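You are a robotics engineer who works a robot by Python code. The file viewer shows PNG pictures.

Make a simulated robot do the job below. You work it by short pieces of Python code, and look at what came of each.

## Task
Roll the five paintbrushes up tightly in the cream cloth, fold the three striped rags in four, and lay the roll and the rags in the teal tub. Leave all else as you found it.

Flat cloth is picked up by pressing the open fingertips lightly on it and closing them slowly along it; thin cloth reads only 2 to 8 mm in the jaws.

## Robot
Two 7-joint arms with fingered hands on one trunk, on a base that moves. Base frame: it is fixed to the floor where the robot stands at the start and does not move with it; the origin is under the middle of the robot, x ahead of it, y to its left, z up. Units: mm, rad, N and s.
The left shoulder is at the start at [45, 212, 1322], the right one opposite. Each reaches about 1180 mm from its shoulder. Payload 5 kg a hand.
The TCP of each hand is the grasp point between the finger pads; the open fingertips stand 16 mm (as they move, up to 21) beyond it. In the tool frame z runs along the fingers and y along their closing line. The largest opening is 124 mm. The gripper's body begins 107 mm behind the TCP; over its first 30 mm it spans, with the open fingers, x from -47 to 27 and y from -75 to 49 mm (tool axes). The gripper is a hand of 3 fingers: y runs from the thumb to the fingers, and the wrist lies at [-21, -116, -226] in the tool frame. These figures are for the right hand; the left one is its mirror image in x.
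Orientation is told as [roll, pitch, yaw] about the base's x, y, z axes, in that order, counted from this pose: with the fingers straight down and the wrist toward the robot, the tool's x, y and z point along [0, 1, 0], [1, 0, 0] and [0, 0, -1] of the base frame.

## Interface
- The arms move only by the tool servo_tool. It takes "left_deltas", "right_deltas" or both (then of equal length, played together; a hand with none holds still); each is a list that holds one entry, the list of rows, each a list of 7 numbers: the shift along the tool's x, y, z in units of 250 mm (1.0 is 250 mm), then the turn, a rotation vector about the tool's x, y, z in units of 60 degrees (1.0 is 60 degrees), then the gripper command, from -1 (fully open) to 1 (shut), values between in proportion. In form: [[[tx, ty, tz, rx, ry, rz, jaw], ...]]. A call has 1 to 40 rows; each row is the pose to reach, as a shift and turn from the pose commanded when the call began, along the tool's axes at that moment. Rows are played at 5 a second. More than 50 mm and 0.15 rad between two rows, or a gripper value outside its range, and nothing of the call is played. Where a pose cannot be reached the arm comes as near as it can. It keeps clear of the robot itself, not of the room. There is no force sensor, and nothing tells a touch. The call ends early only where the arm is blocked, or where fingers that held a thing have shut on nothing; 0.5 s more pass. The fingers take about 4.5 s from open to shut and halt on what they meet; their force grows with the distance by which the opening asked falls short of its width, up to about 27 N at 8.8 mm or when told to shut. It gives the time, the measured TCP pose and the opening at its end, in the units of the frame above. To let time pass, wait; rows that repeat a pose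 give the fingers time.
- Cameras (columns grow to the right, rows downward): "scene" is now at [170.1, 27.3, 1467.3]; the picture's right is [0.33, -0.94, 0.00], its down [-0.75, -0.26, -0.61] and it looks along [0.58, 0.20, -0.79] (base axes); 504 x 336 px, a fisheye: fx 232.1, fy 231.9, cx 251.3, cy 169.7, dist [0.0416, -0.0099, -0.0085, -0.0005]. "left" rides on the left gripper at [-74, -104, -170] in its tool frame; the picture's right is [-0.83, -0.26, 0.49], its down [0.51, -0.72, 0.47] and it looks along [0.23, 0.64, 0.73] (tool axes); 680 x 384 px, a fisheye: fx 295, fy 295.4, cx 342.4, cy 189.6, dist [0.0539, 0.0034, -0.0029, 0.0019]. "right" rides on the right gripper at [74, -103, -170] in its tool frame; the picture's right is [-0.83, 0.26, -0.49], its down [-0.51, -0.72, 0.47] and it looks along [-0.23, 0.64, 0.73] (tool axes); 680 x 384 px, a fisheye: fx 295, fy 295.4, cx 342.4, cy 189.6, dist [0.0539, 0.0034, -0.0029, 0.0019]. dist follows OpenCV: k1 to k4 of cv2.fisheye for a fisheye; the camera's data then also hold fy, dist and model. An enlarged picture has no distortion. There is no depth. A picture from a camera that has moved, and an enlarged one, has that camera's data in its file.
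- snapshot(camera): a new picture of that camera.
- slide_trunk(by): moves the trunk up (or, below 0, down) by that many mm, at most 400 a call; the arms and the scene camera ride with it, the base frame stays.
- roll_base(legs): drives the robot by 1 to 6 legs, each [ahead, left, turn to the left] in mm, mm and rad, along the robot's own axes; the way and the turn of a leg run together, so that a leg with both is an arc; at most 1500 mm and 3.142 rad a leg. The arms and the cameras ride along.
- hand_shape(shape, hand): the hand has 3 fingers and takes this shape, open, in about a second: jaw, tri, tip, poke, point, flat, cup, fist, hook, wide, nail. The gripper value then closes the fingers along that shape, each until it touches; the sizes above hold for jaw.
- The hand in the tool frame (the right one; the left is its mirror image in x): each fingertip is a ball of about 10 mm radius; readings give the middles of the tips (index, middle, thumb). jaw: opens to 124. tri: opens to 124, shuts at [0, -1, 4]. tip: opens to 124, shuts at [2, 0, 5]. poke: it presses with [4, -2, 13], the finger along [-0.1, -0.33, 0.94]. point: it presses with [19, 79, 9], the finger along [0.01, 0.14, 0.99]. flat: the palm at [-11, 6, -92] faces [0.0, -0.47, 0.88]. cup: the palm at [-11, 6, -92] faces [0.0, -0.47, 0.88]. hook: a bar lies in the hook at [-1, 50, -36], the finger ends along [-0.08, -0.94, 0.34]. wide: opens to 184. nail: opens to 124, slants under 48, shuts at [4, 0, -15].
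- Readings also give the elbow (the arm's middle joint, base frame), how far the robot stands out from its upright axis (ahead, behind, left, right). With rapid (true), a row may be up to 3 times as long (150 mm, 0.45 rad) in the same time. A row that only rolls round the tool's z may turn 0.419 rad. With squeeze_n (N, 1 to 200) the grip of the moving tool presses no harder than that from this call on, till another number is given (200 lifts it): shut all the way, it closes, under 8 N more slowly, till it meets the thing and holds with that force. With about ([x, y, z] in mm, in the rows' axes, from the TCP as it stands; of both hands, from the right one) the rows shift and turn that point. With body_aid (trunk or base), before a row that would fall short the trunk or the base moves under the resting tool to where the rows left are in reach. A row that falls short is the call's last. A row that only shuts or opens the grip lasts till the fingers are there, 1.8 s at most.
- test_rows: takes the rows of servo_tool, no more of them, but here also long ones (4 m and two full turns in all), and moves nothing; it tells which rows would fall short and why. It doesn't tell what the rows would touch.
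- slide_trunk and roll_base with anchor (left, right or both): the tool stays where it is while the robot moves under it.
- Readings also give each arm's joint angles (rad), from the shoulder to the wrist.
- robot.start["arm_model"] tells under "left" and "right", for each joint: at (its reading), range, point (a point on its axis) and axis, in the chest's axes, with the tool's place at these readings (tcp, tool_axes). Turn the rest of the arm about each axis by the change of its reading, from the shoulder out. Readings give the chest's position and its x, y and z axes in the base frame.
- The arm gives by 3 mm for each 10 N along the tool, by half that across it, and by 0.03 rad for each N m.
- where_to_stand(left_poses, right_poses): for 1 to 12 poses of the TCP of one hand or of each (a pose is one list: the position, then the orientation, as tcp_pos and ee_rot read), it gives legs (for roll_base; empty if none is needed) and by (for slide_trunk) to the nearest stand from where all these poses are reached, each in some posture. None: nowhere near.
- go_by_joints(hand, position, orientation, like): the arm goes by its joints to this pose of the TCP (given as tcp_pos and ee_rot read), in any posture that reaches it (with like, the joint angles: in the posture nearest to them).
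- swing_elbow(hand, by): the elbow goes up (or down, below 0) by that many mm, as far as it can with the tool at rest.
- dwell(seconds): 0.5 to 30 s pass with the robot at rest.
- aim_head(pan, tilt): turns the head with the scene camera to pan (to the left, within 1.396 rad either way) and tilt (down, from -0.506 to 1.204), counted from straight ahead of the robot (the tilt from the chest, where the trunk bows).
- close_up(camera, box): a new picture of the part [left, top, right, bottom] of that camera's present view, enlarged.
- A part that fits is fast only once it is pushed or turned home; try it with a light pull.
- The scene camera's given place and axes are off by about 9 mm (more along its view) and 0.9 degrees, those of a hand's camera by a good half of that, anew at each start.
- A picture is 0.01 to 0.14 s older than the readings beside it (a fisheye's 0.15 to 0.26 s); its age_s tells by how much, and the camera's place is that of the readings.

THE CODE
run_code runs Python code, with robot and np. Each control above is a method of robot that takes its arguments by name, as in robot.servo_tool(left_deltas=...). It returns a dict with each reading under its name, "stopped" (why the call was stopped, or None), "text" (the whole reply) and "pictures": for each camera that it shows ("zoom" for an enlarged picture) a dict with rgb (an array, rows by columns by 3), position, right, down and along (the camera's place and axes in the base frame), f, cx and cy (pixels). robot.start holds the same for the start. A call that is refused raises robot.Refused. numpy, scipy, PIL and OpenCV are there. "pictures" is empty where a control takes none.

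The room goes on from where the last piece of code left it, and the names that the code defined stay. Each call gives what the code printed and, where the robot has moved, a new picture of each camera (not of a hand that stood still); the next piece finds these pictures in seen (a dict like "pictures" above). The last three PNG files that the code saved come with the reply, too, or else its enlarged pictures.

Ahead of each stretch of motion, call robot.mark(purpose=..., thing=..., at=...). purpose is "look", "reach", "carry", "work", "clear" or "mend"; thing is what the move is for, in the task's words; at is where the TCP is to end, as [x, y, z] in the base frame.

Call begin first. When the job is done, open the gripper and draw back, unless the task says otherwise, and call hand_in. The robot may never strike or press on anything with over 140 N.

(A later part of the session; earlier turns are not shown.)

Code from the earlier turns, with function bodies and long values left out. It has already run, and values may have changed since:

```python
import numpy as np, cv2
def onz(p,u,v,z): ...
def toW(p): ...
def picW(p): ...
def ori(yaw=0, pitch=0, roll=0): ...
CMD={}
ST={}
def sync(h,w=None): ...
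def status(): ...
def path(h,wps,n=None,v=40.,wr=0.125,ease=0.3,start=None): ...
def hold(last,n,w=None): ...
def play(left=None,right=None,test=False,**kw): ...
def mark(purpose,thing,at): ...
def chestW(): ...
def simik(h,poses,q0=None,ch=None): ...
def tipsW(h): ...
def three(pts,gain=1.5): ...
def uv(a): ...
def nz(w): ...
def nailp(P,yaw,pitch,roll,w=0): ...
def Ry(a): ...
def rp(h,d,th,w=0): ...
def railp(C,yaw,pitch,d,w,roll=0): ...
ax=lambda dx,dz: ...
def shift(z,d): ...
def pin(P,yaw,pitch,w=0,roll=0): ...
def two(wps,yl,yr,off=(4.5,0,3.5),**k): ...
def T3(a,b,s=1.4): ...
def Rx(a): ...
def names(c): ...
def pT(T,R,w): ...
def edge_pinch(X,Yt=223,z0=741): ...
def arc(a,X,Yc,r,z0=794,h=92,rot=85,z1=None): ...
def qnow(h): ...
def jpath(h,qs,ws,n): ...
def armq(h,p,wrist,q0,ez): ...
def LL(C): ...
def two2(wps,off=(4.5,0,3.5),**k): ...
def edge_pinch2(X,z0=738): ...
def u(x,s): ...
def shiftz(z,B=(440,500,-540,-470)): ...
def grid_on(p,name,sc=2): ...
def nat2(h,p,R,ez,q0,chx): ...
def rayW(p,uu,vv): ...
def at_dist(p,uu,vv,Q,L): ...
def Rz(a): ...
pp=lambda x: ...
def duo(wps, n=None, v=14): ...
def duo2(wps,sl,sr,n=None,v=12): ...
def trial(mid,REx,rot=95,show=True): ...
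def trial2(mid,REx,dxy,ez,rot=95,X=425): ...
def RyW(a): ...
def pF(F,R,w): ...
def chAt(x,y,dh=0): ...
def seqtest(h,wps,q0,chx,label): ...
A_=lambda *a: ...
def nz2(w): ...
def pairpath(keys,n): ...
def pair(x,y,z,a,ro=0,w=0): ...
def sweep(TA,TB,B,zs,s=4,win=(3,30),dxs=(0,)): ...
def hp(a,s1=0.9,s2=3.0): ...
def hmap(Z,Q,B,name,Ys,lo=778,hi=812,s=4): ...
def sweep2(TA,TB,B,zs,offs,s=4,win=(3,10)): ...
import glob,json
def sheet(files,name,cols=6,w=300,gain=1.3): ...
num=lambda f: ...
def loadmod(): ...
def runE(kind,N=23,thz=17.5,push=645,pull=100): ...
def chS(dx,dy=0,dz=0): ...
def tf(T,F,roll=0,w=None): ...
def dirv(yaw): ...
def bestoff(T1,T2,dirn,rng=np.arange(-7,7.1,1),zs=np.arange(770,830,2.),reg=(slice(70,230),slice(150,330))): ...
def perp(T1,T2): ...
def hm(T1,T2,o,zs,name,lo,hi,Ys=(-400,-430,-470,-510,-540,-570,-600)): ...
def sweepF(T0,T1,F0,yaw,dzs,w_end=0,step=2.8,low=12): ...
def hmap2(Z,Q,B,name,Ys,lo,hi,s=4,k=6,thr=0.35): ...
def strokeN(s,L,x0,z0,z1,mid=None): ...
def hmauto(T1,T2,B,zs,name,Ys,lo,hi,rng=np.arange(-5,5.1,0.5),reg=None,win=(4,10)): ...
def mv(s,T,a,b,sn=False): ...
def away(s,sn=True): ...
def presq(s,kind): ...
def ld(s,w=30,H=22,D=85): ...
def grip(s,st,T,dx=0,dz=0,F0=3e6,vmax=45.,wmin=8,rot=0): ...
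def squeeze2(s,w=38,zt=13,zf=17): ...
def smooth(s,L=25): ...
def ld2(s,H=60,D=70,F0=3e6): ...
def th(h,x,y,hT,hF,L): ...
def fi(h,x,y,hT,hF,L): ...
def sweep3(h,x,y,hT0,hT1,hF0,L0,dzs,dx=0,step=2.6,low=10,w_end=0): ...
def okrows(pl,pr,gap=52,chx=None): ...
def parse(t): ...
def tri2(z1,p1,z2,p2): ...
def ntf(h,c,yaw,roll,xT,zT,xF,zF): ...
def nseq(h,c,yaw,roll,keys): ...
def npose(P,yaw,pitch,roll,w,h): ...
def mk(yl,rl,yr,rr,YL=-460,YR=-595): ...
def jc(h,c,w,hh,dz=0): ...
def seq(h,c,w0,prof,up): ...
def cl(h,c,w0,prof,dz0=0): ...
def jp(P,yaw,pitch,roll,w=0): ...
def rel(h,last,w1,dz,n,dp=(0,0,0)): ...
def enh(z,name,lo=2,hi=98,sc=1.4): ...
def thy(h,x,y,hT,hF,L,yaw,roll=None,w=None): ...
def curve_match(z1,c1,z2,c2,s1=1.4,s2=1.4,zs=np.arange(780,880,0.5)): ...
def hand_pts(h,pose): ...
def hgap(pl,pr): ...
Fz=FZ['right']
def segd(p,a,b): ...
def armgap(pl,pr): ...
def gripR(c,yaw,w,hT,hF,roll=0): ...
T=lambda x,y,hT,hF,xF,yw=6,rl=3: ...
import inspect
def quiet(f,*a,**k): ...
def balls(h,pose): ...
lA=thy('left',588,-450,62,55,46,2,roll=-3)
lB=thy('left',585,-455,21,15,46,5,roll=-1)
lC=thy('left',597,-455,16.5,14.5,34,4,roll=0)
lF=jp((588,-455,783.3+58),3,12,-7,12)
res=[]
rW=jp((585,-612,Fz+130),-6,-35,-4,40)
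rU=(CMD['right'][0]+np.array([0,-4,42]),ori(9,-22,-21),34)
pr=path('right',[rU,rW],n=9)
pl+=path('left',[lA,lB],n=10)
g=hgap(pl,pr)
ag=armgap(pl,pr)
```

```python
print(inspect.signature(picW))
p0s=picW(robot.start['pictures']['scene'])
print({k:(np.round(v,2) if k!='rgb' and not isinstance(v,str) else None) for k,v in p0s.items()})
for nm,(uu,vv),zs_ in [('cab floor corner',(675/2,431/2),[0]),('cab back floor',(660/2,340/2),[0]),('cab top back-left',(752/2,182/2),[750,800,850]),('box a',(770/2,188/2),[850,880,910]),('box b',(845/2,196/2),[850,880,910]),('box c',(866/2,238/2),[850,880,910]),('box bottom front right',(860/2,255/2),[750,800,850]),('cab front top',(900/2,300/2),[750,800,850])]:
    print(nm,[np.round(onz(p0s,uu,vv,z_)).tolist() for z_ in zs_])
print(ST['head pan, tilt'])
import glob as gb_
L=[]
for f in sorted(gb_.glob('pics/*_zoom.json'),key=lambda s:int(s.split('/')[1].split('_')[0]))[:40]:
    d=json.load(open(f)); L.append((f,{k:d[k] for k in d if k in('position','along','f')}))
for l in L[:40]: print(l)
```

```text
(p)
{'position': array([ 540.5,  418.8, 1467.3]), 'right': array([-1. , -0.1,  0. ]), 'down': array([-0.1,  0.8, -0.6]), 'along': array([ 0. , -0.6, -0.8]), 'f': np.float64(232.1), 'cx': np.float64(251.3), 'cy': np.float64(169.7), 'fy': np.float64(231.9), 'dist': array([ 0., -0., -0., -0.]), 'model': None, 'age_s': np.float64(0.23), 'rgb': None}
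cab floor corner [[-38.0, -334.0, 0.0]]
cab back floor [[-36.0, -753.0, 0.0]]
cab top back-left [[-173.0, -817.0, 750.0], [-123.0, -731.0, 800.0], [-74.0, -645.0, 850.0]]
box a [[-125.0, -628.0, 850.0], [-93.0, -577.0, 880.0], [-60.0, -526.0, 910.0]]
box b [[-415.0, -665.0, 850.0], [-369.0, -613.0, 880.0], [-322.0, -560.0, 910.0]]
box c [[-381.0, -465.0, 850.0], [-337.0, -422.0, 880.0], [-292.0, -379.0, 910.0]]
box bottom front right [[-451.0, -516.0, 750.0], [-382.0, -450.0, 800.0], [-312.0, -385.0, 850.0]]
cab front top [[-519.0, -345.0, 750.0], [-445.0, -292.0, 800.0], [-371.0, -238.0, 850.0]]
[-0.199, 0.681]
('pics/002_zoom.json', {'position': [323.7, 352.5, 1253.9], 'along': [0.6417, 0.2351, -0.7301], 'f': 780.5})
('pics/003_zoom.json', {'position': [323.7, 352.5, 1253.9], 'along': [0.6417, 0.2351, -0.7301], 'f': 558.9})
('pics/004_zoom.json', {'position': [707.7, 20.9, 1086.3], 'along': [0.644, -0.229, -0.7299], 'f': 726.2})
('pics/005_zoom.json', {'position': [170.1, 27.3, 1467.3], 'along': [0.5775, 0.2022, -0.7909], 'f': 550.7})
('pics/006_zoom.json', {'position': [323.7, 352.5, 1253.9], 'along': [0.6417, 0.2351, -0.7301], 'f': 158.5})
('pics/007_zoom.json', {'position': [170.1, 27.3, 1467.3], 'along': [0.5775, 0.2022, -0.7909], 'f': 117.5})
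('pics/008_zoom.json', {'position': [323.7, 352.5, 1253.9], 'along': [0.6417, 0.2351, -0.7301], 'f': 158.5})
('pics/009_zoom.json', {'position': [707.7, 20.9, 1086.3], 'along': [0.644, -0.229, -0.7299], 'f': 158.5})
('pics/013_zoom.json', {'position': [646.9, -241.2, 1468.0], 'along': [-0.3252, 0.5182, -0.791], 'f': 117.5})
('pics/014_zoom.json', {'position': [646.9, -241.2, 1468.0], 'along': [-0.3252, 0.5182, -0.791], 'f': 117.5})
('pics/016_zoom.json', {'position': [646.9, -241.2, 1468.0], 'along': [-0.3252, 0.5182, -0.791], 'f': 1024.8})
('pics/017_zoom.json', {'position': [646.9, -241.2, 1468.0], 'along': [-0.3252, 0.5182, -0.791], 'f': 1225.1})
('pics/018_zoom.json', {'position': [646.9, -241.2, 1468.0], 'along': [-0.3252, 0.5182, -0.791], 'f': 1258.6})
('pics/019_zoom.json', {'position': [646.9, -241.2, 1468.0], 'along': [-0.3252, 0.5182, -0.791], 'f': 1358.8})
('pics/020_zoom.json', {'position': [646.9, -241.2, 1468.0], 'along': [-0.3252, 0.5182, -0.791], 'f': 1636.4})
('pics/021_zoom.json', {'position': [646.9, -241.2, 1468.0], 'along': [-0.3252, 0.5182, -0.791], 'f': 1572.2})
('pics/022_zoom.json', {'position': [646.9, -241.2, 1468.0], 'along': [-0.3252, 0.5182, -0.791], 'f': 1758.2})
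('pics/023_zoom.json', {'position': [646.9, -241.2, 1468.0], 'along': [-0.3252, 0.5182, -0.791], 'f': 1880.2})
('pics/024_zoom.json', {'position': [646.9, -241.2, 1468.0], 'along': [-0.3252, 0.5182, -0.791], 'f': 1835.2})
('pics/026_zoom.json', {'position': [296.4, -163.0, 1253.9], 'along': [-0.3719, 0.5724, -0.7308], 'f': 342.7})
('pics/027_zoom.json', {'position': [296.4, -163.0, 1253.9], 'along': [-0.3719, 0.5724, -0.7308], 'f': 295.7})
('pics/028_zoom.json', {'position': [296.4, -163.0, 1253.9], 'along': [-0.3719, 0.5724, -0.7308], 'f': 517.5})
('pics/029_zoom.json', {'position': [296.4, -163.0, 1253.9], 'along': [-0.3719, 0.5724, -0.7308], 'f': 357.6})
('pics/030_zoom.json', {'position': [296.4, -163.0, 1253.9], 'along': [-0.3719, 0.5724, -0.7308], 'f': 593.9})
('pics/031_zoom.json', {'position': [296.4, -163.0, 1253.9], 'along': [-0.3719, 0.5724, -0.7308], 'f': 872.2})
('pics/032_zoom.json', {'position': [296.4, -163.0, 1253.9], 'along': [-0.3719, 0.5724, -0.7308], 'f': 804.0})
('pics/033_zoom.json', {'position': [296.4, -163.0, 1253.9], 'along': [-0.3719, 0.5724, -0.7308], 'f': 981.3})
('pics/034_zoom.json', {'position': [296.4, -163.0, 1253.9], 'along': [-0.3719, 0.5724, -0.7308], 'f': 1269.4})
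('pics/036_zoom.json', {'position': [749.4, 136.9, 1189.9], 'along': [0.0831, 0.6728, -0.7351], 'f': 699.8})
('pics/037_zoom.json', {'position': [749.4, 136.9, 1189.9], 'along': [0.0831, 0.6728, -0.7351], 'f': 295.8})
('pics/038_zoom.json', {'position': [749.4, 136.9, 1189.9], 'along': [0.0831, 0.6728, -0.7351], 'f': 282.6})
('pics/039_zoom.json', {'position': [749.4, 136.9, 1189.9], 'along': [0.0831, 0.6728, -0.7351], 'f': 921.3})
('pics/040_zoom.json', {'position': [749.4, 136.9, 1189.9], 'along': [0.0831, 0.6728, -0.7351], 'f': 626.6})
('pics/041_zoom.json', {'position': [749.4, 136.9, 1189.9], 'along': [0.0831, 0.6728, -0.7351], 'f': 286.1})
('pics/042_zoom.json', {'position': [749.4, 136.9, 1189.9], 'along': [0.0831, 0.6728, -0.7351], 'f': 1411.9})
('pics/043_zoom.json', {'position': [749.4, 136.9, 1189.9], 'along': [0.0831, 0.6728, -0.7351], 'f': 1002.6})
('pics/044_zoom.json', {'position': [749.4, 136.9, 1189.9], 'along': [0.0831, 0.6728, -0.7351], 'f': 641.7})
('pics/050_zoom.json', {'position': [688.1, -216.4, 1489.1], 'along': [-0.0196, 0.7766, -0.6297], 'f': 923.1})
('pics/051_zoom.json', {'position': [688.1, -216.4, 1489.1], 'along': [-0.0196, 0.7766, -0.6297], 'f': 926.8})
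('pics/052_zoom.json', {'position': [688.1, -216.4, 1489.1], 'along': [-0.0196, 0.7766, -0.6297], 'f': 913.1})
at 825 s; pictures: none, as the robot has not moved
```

```python
c_,C_=chestW(); print(np.round(c_),np.round(C_,2))
def elbow(h,poses,ch=None):
    o=simik(h,poses,ch=ch); return [np.round(toW(x[1][3]) if False else x[1][3]) for x in o]
print(elbow('right',[tuple(CMD['right'])]))
for dz in (0,50,80,110):
    ch=(c_+np.array([0,0,dz]),C_)
    out=[]
    for P_,o_ in [((585,-612,Fz+130),(-6,-35,-4)),((592,-592,Fz+85),(0,-25,-7)),((560,-605,Fz+75),(-8,-35,-5)),((575,-605,Fz+75),(-8,-22,-5))]:
        pr=path('right',[jp(P_,*o_,20)],n=8)
        out.append(elbow('right',pr,ch)[-1].tolist())
    errs=[]
    for P_,o_ in [((755,-505,Fz+15),(4,15,-6)),((755,-505,Fz+15),(4,25,-6)),((790,-430,Fz+60),(-20,5,-9)),((600,-455,Fz+15),(4,5,0))]:
        pl=path('left',[jp(P_,*o_,20)],n=10)
        o=simik('left',pl,ch=ch)[-1]; errs.append((round(o[2],1),round(o[0][3],2)))
    print(dz,out,errs)
```

```text
[  66.   14. 1222.] [[ 0.9  0.2  0.5]
 [-0.1  1.  -0.1]
 [-0.5 -0.   0.9]]
[array([   2., -552.,  892.])]
0 [[-46.0, -522.0, 871.0], [-30.0, -549.0, 895.0], [-76.0, -483.0, 847.0], [-30.0, -532.0, 877.0]] [(np.float64(43.4), np.float64(0.52)), (np.float64(32.4), np.float64(0.5)), (np.float64(0.1), np.float64(1.04)), (np.float64(0.1), np.float64(1.27))]
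50 [[-57.0, -508.0, 912.0], [-39.0, -534.0, 931.0], [-85.0, -469.0, 889.0], [-38.0, -513.0, 911.0]] [(np.float64(105.2), np.float64(0.51)), (np.float64(23.1), np.float64(0.5)), (np.float64(0.1), np.float64(1.0)), (np.float64(0.1), np.float64(1.22))]
80 [[-63.0, -501.0, 937.0], [-43.0, -526.0, 954.0], [-88.0, -462.0, 915.0], [-42.0, -501.0, 932.0]] [(np.float64(109.4), np.float64(0.45)), (np.float64(36.2), np.float64(0.63)), (np.float64(0.2), np.float64(0.96)), (np.float64(0.1), np.float64(1.18))]
110 [[-67.0, -494.0, 963.0], [-45.0, -518.0, 978.0], [-90.0, -456.0, 942.0], [-44.0, -491.0, 954.0]] [(np.float64(111.0), np.float64(0.37)), (np.float64(101.3), np.float64(0.46)), (np.float64(0.2), np.float64(0.91)), (np.float64(0.1), np.float64(1.14))]
at 825 s; pictures: none, as the robot has not moved
```

```python
def cabgap(pr,ch=None):
    o=simik('right',pr,ch=ch); d=[]
    for x in o:
        e=x[1][3]; dx=max(e[0]+37,0); dz=max(e[2]-860,0); dy=max(e[1]+335,0); d.append(np.sqrt(dx*dx+dz*dz+dy*dy))
    return round(min(d))
def gate(pl,pr,g0=44,verbose=True):
    ok,txt=quiet(okrows,pl,pr,gap=47)
    pl_=pl or [tuple(CMD['left'])]; pr_=pr or [tuple(CMD['right'])]
    g=hgap(pl_,pr_); a=armgap(pl_,pr_); c=cabgap(pr_); c0=cabgap([tuple(CMD['right'])])
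    good=ok and g>g0 and a>95 and c>=min(62,c0-1)
    if verbose: print(txt.strip(),'| hgap',g,'arm',a,'cab',c,'->',good)
    return good
res=[]
for lp,lo in [((600,-450,35),(-3,0,-8)),((598,-450,45),(-3,-8,-6)),((600,-445,30),(-4,0,-15)),((592,-450,62),(0,-15,0)),((596,-440,40),(-4,-5,-12))]:
    L_=jp((lp[0],lp[1],783.3+lp[2]),*lo,12)
    for ry in (10,20,30):
        for rr_ in (0,8,-8):
          for Yf in (-510,-525,-540):
            rows=[]
            for Ls_ in (24,50,75,100):
                d=dirv(ry); xT=np.array([752,Yf,0])-d*Ls_
                rows.append(thy('right',xT[0],xT[1],15,12,Ls_,ry,roll=rr_))
            wy=min((q[0]+q[1]@np.array([-21,-116,-226.]))[1] for q in rows)
            if wy>=-612: res.append((hgap([L_]*4,rows),lp,lo,ry,rr_,Yf,round(wy)))
res.sort(reverse=True)
for r_ in res[:25]: print(r_)
```

```text
(75, (600, -445, 30), (-4, 0, -15), 30, -8, -540, -610)
(71, (596, -440, 40), (-4, -5, -12), 10, 8, -525, -605)
(70, (600, -445, 30), (-4, 0, -15), 20, 0, -525, -599)
(69, (600, -445, 30), (-4, 0, -15), 30, 0, -510, -608)
(68, (600, -445, 30), (-4, 0, -15), 10, 8, -525, -605)
(67, (596, -440, 40), (-4, -5, -12), 30, -8, -540, -610)
(65, (596, -440, 40), (-4, -5, -12), 30, 0, -510, -608)
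(63, (600, -445, 30), (-4, 0, -15), 10, 0, -540, -588)
(63, (596, -440, 40), (-4, -5, -12), 20, 0, -525, -599)
(62, (600, -445, 30), (-4, 0, -15), 30, -8, -525, -595)
(58, (600, -445, 30), (-4, 0, -15), 20, -8, -540, -584)
(58, (596, -440, 40), (-4, -5, -12), 10, 0, -540, -588)
(57, (600, -445, 30), (-4, 0, -15), 20, 0, -510, -584)
(57, (596, -440, 40), (-4, -5, -12), 10, 8, -510, -590)
(56, (600, -450, 35), (-3, 0, -8), 30, 0, -510, -608)
(55, (600, -450, 35), (-3, 0, -8), 30, -8, -540, -610)
(55, (600, -450, 35), (-3, 0, -8), 10, 8, -525, -605)
(54, (600, -445, 30), (-4, 0, -15), 10, 8, -510, -590)
(54, (596, -440, 40), (-4, -5, -12), 30, -8, -525, -595)
(53, (596, -440, 40), (-4, -5, -12), 20, 0, -510, -584)
(52, (598, -450, 45), (-3, -8, -6), 10, 8, -525, -605)
(50, (600, -445, 30), (-4, 0, -15), 30, -8, -510, -580)
(50, (600, -445, 30), (-4, 0, -15), 10, 0, -525, -573)
(50, (600, -450, 35), (-3, 0, -8), 20, 0, -525, -599)
(48, (598, -450, 45), (-3, -8, -6), 30, 0, -510, -608)
at 825 s; pictures: none, as the robot has not moved
```

```python
sync('left',26); sync('right',39)
rW=jp((748,-560,Fz+80),12,2,0,6)
rM=jp((700,-600,Fz+112),6,-15,-7,22)
pr=path('right',[rM,rW],n=10)
lA=thy('left',588,-448,62,55,46,0,roll=-3)
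pl=hold(tuple(CMD['left']),3); pl+=path('left',[lA,lB],n=10)
pr+=hold(pr[-1],len(pl)-len(pr))
if gate(pl,pr):
    mark('mend','fifth paintbrush',lB[0])
    play(pl,pr)
    status(); print(tipsW('left'))
    three([(570,-410,790),(660,-410,790),(570,-520,790),(660,-520,790)])
```

```text
left err 0.1 margin [1.22, 0.18, 1.1, 0.88, 2.2, 0.33, 1.33] elbowY 8.0 wristY -435.0 max dw 0.1
right err 0.2 margin [1.64, 1.2, 2.24, 0.57, 1.84, 0.67, 2.78] elbowY -591.0 wristY -612.0 max dw 4.4
camgap 92 | hgap 68 arm 85 cab 63 -> False
at 825 s; pictures: none, as the robot has not moved
```

```python
print([e.tolist() for e in elbow('right',pr[:10])])
for o_,P_ in [((12,2,0),(748,-560,Fz+80)),((12,2,0),(748,-540,Fz+70)),((5,-5,0),(748,-560,Fz+80)),((5,-10,-4),(748,-570,Fz+80)),((0,-10,-4),(748,-580,Fz+80))]:
    rW=jp(P_,*o_,6); rM=jp((705,-592,Fz+105),3,-20,-10,22)
    pr=path('right',[rM,rW],n=10); pr+=hold(pr[-1],3)
    print(o_,P_,elbow('right',pr)[-1]); gate(pl,pr)
    print([armgap([pl[i]],pr[:i+1]) for i in (3,6,9,12)])
```

```text
[[13.0, -559.0, 899.0], [36.0, -572.0, 913.0], [64.0, -583.0, 928.0], [92.0, -589.0, 939.0], [120.0, -591.0, 948.0], [147.0, -589.0, 955.0], [174.0, -585.0, 959.0], [199.0, -578.0, 963.0], [218.0, -571.0, 965.0], [226.0, -568.0, 966.0]]
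(12, 2, 0) (748, -560, 866.0) [ 228. -563.  960.]
left err 0.1 margin [1.22, 0.18, 1.1, 0.88, 2.2, 0.33, 1.33] elbowY 8.0 wristY -435.0 max dw 0.1
right err 0.2 margin [1.65, 1.18, 2.27, 0.57, 1.86, 0.66, 2.77] elbowY -574.0 wristY -603.0 max dw 5.9
camgap 100 | hgap 59 arm 83 cab 64 -> False
[153, 108, 81, 92]
(12, 2, 0) (748, -540, 856.0) [ 227. -557.  952.]
left err 0.1 margin [1.22, 0.18, 1.1, 0.88, 2.2, 0.33, 1.33] elbowY 8.0 wristY -435.0 max dw 0.1
right err 0.2 margin [1.65, 1.17, 2.26, 0.57, 1.88, 0.66, 2.8] elbowY -573.0 wristY -593.0 max dw 5.9
camgap 99 | hgap 47 arm 65 cab 64 -> False
[153, 106, 66, 76]
(5, -5, 0) (748, -560, 866.0) [ 199. -560.  937.]
left err 0.1 margin [1.22, 0.18, 1.1, 0.88, 2.2, 0.33, 1.33] elbowY 8.0 wristY -435.0 max dw 0.1
right err 0.1 margin [1.64, 1.18, 2.35, 0.57, 1.94, 0.77, 2.9] elbowY -570.0 wristY -593.0 max dw 4.7
camgap 91 | hgap 47 arm 75 cab 62 -> False
[154, 107, 76, 84]
(5, -10, -4) (748, -570, 866.0) [ 177. -561.  928.]
left err 0.1 margin [1.22, 0.18, 1.1, 0.88, 2.2, 0.33, 1.33] elbowY 8.0 wristY -435.0 max dw 0.1
right err 0.2 margin [1.64, 1.19, 2.35, 0.56, 1.99, 0.87, 2.9] elbowY -569.0 wristY -593.0 max dw 4.1
camgap 79 | hgap 34 arm 72 cab 59 -> False
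[157, 107, 74, 80]
(0, -10, -4) (748, -580, 866.0) [ 178. -557.  923.]
left err 0.1 margin [1.22, 0.18, 1.1, 0.88, 2.2, 0.33, 1.33] elbowY 8.0 wristY -435.0 max dw 0.1
right err 0.2 margin [1.63, 1.18, 2.35, 0.56, 2.08, 0.86, 2.96] elbowY -568.0 wristY -593.0 max dw 4.2
camgap 85 | hgap 36 arm 68 cab 59 -> False
[156, 105, 70, 77]
at 825 s; pictures: none, as the robot has not moved
```

```python
done=False
for P_,o_ in [((700,-614,Fz+135),(-3,-10,-5)),((705,-614,Fz+150),(-3,-12,-5)),((710,-612,Fz+160),(-3,-15,-5)),((690,-612,Fz+160),(-3,-20,-6))]:
    rW=jp(P_,*o_,30); rM=jp((685,-612,Fz+122),0,-24,-11,34)
    pr=path('right',[rM,rW],n=8); pr+=hold(pr[-1],len(pl)-len(pr))
    print(P_,o_)
    if gate(pl,pr): done=True; break
if done:
    mark('mend','fifth paintbrush',lB[0])
    play(pl,pr)
    status(); print(tipsW('left'))
    three([(570,-410,790),(660,-410,790),(570,-520,790),(660,-520,790)])
```

```text
(700, -614, 921.0) (-3, -10, -5)
left err 0.1 margin [1.22, 0.18, 1.1, 0.88, 2.2, 0.33, 1.33] elbowY 8.0 wristY -435.0 max dw 0.1
right err 0.2 margin [1.65, 1.23, 2.35, 0.57, 2.04, 0.78, 2.97] elbowY -584.0 wristY -607.0 max dw 1.9
camgap 53 | hgap 45 arm 123 cab 64 -> False
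(705, -614, 936.0) (-3, -12, -5)
left err 0.1 margin [1.22, 0.18, 1.1, 0.88, 2.2, 0.33, 1.33] elbowY 8.0 wristY -435.0 max dw 0.1
right err 0.2 margin [1.65, 1.23, 2.35, 0.57, 2.04, 0.79, 2.96] elbowY -584.0 wristY -607.0 max dw 1.8
camgap 58 | hgap 45 arm 128 cab 62 -> False
(710, -612, 946.0) (-3, -15, -5)
left err 0.1 margin [1.22, 0.18, 1.1, 0.88, 2.2, 0.33, 1.33] elbowY 8.0 wristY -435.0 max dw 0.1
right err 0.2 margin [1.64, 1.23, 2.35, 0.56, 2.05, 0.83, 2.96] elbowY -582.0 wristY -604.0 max dw 1.6
camgap 57 | hgap 43 arm 128 cab 60 -> False
(690, -612, 946.0) (-3, -20, -6)
left err 0.1 margin [1.22, 0.18, 1.1, 0.88, 2.2, 0.33, 1.33] elbowY 8.0 wristY -435.0 max dw 0.1
right err 0.2 margin [1.64, 1.22, 2.35, 0.56, 2.08, 0.92, 2.95] elbowY -579.0 wristY -599.0 max dw 1.4
camgap 26 | hgap 26 arm 127 cab 60 -> False
at 825 s; pictures: none, as the robot has not moved
```

```python
done=False
for Pm,om in [((695,-605,Fz+120),(-2,-24,-16)),((700,-600,Fz+120),(-2,-24,-17))]:
  for P_,o_ in [((712,-612,Fz+135),(-3,-8,-5)),((720,-612,Fz+135),(-3,-6,-5))]:
    rW=jp(P_,*o_,30); rM=jp(Pm,*om,34)
    pr=path('right',[rM,rW],n=9)
    pl=hold(tuple(CMD['left']),5); pl+=path('left',[lA,lB],n=10)
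    pr+=hold(pr[-1],len(pl)-len(pr))
    if gate(pl,pr): done=True; break
  if done: break
if done:
    mark('mend','fifth paintbrush',lB[0])
    play(pl,pr)
    status(); print(tipsW('left'))
    three([(570,-410,790),(660,-410,790),(570,-520,790),(660,-520,790)])
```

```text
left err 0.1 margin [1.22, 0.18, 1.1, 0.88, 2.2, 0.33, 1.33] elbowY 8.0 wristY -435.0 max dw 0.1
right err 0.2 margin [1.65, 1.18, 2.36, 0.56, 2.07, 0.71, 2.94] elbowY -572.0 wristY -605.0 max dw 1.8
camgap 69 | hgap 54 arm 116 cab 62 -> True
left W [ 608.4 -453.6  804.9] ypr [ 5.   7.2 -1.1] w 25.5 | cmd-meas [0.  0.7 0.8] [0.1 0.2 0. ] elbow [ 523.    8. 1063.] q [1.75, -0.22, -1.56, 1.26, 0.72, -1.62, 1.74]
right W [ 711.2 -612.   925.7] ypr [-3.1 -7.9 -4.8] w 31.5 | cmd-meas [ 0.2  0.5 -0.4] [-0.2 -0.1  0.1] elbow [ 170. -572.  938.] q [1.0, 0.82, -0.07, 1.69, 0.79, -1.3, 0.0]
t 828.9 stopped None trunk [-407.0, 156.0]
[[ 631.6 -459.1  796.8]
 [ 629.1 -436.3  797.2]
 [ 584.4 -455.4  803.7]]
at 829 s; pictures: scene, right, left, a.png, b.png, c.png
```

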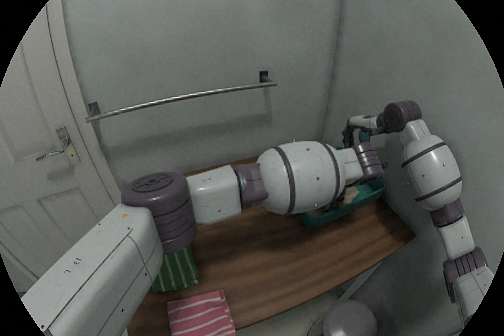

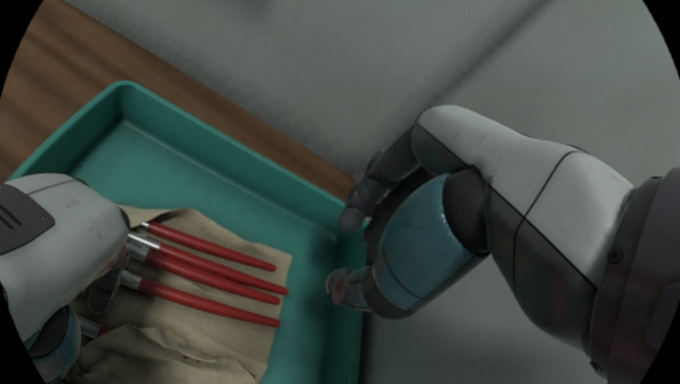

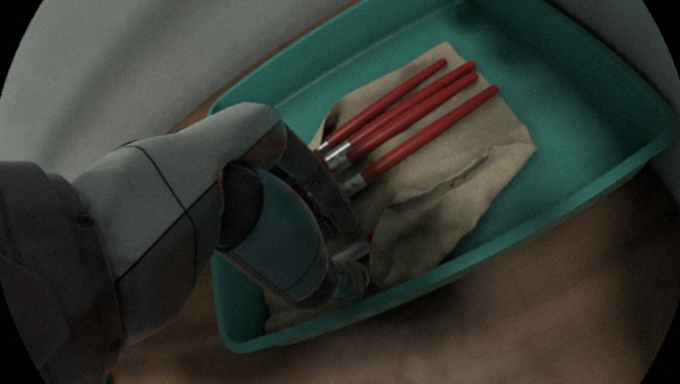

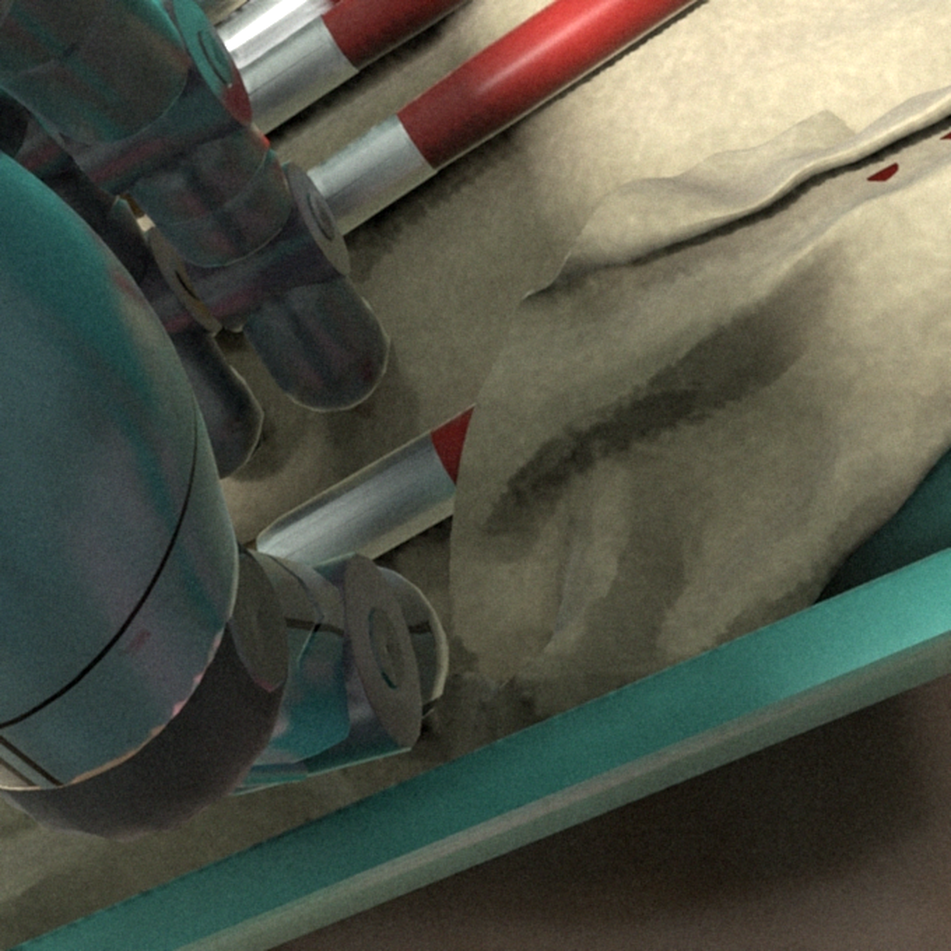

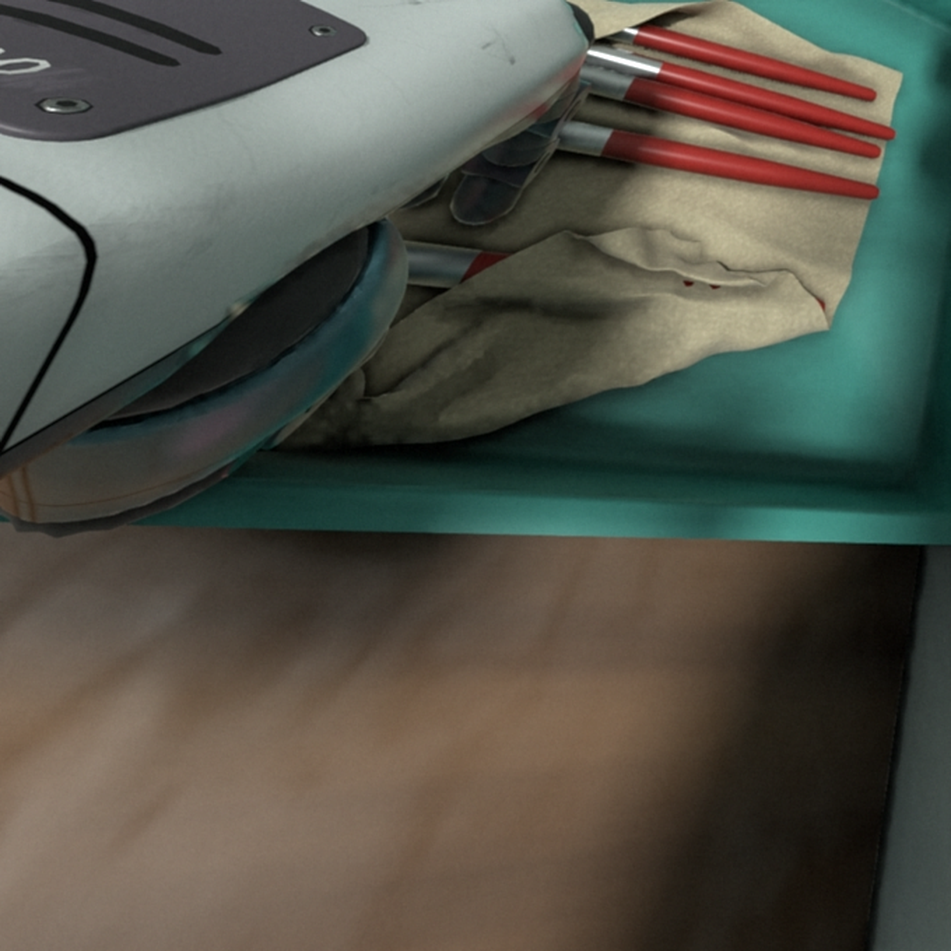

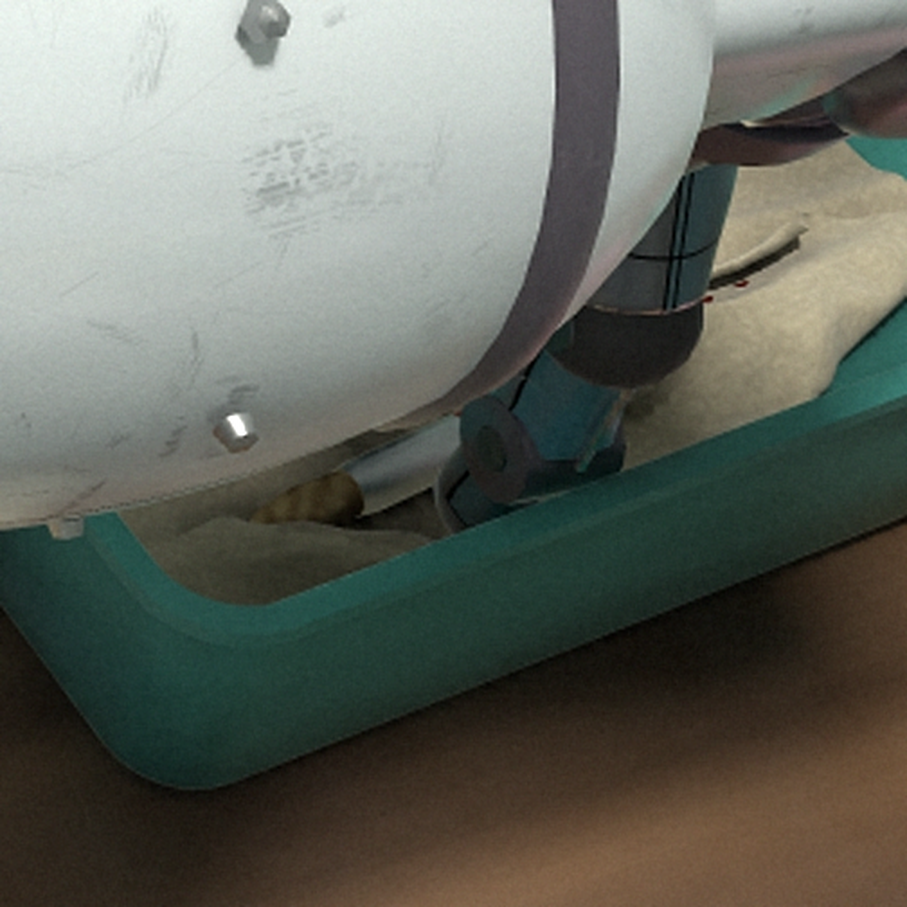

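```python
lC=thy('left',592,-455,15.5,14.5,35,5,roll=0)
pl=path('left',[lC],n=4)
lD=(lC[0],lC[1],0)
pl+=[(lC[0],lC[1],w) for w in (10,5,0,0,0)]
if gate(pl,None):
    mark('mend','fifth paintbrush',lC[0])
    play(pl,None,squeeze_n=14)
    status(); print(tipsW('left'))
    three([(570,-410,790),(660,-410,790),(570,-520,790),(660,-520,790)])
```

```text
left err 0.1 margin [1.21, 0.16, 0.95, 1.23, 2.15, 0.36, 1.22] elbowY -1.0 wristY -442.0 max dw 5.0 | hgap 56 arm 122 cab 221 -> True
left W [ 610.1 -454.4  803.7] ypr [ 5.   1.6 -0.2] w 6.0 | cmd-meas [-0.5  1.  -1. ] [0.2 0.1 0. ] elbow [ 521.   -1. 1070.] q [1.77, -0.24, -1.62, 1.27, 0.67, -1.64, 1.78]
right W [ 711.1 -611.9  925.8] ypr [-3.1 -7.9 -4.8] w 31.5 | cmd-meas [ 0.4  0.3 -0.5] [-0.2 -0.1  0.1] elbow [ 170. -572.  938.] q [1.0, 0.82, -0.07, 1.69, 0.79, -1.3, 0.0]
t 832.4 stopped None trunk [-407.0, 156.0]
[[ 620.  -461.7  797.8]
 [ 621.9 -438.   799.2]
 [ 599.6 -455.6  801.9]]
at 833 s; pictures: scene, left, a.png, b.png, c.png
```

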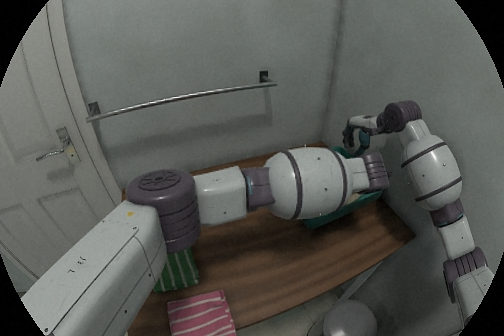

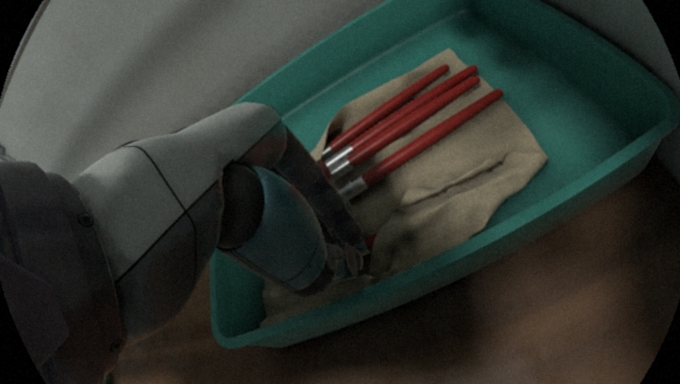

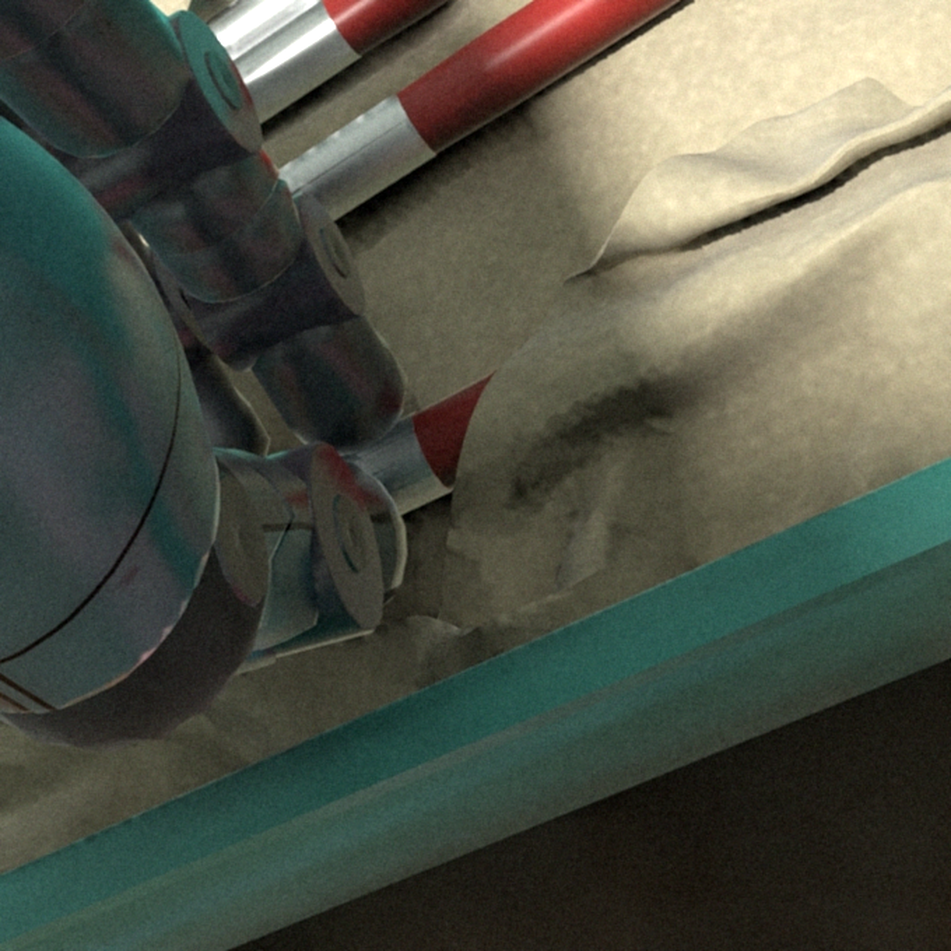

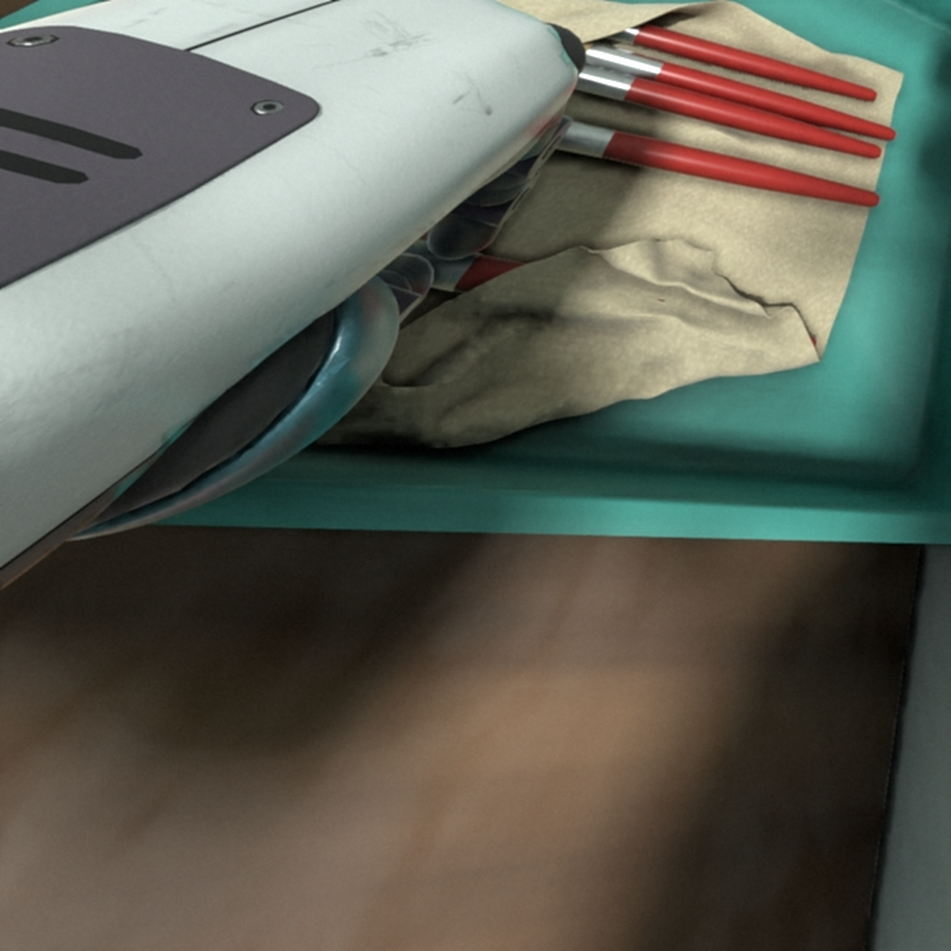

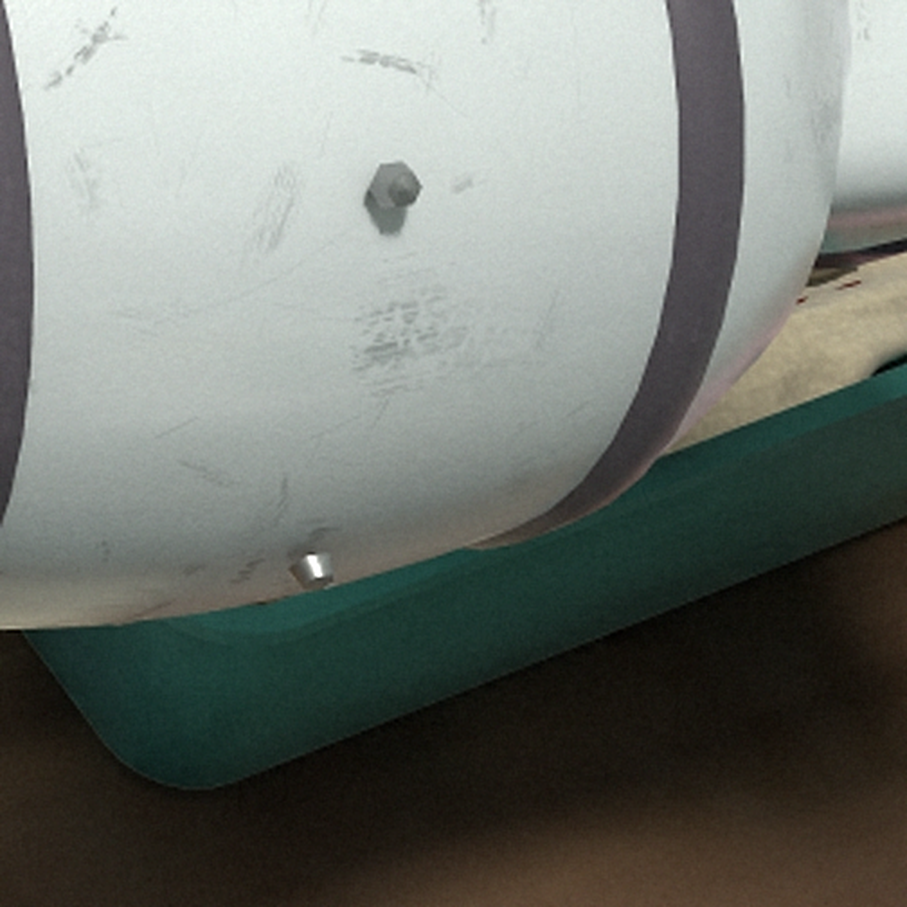

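```python
l1=thy('left',590,-455,17,15,38,4,roll=0)
l2=thy('left',590,-455,10.8,10.8,38,4,roll=1)
pl=[(CMD['left'][0],CMD['left'][1],w) for w in (5,10)]+path('left',[l1],n=2,start=(CMD['left'][0],CMD['left'][1],10))
pl+=path('left',[l2],n=3,start=pl[-1])
if gate(pl,None):
    mark('mend','fifth paintbrush',l2[0])
    play(pl,None,squeeze_n=14)
    status(); print(tipsW('left')-[0,0,783.3])
    three([(585,-430,790),(640,-430,790),(585,-490,790),(640,-490,790)])
```

```text
left err 0.1 margin [1.2, 0.15, 0.92, 1.23, 2.18, 0.36, 1.22] elbowY -5.0 wristY -444.0 max dw 5.0 | hgap 66 arm 119 cab 221 -> True
left W [ 609.4 -454.5  800. ] ypr [4.1 0.  0.7] w 17.8 | cmd-meas [-0.5  0.7 -1.5] [ 0.3  0.  -0.1] elbow [ 520.   -4. 1070.] q [1.77, -0.25, -1.64, 1.27, 0.65, -1.64, 1.78]
right W [ 711.1 -611.9  925.9] ypr [-3.1 -7.9 -4.8] w 31.5 | cmd-meas [ 0.4  0.3 -0.6] [-0.2 -0.1  0.1] elbow [ 170. -572.  938.] q [1.0, 0.82, -0.07, 1.69, 0.79, -1.3, 0.0]
t 834.9 stopped None trunk [-407.0, 156.0]
[[ 629.8 -462.1   11.7]
 [ 627.2 -437.9   12.6]
 [ 590.7 -455.8   13.4]]
at 835 s; pictures: scene, left, a.png, b.png, c.png
```

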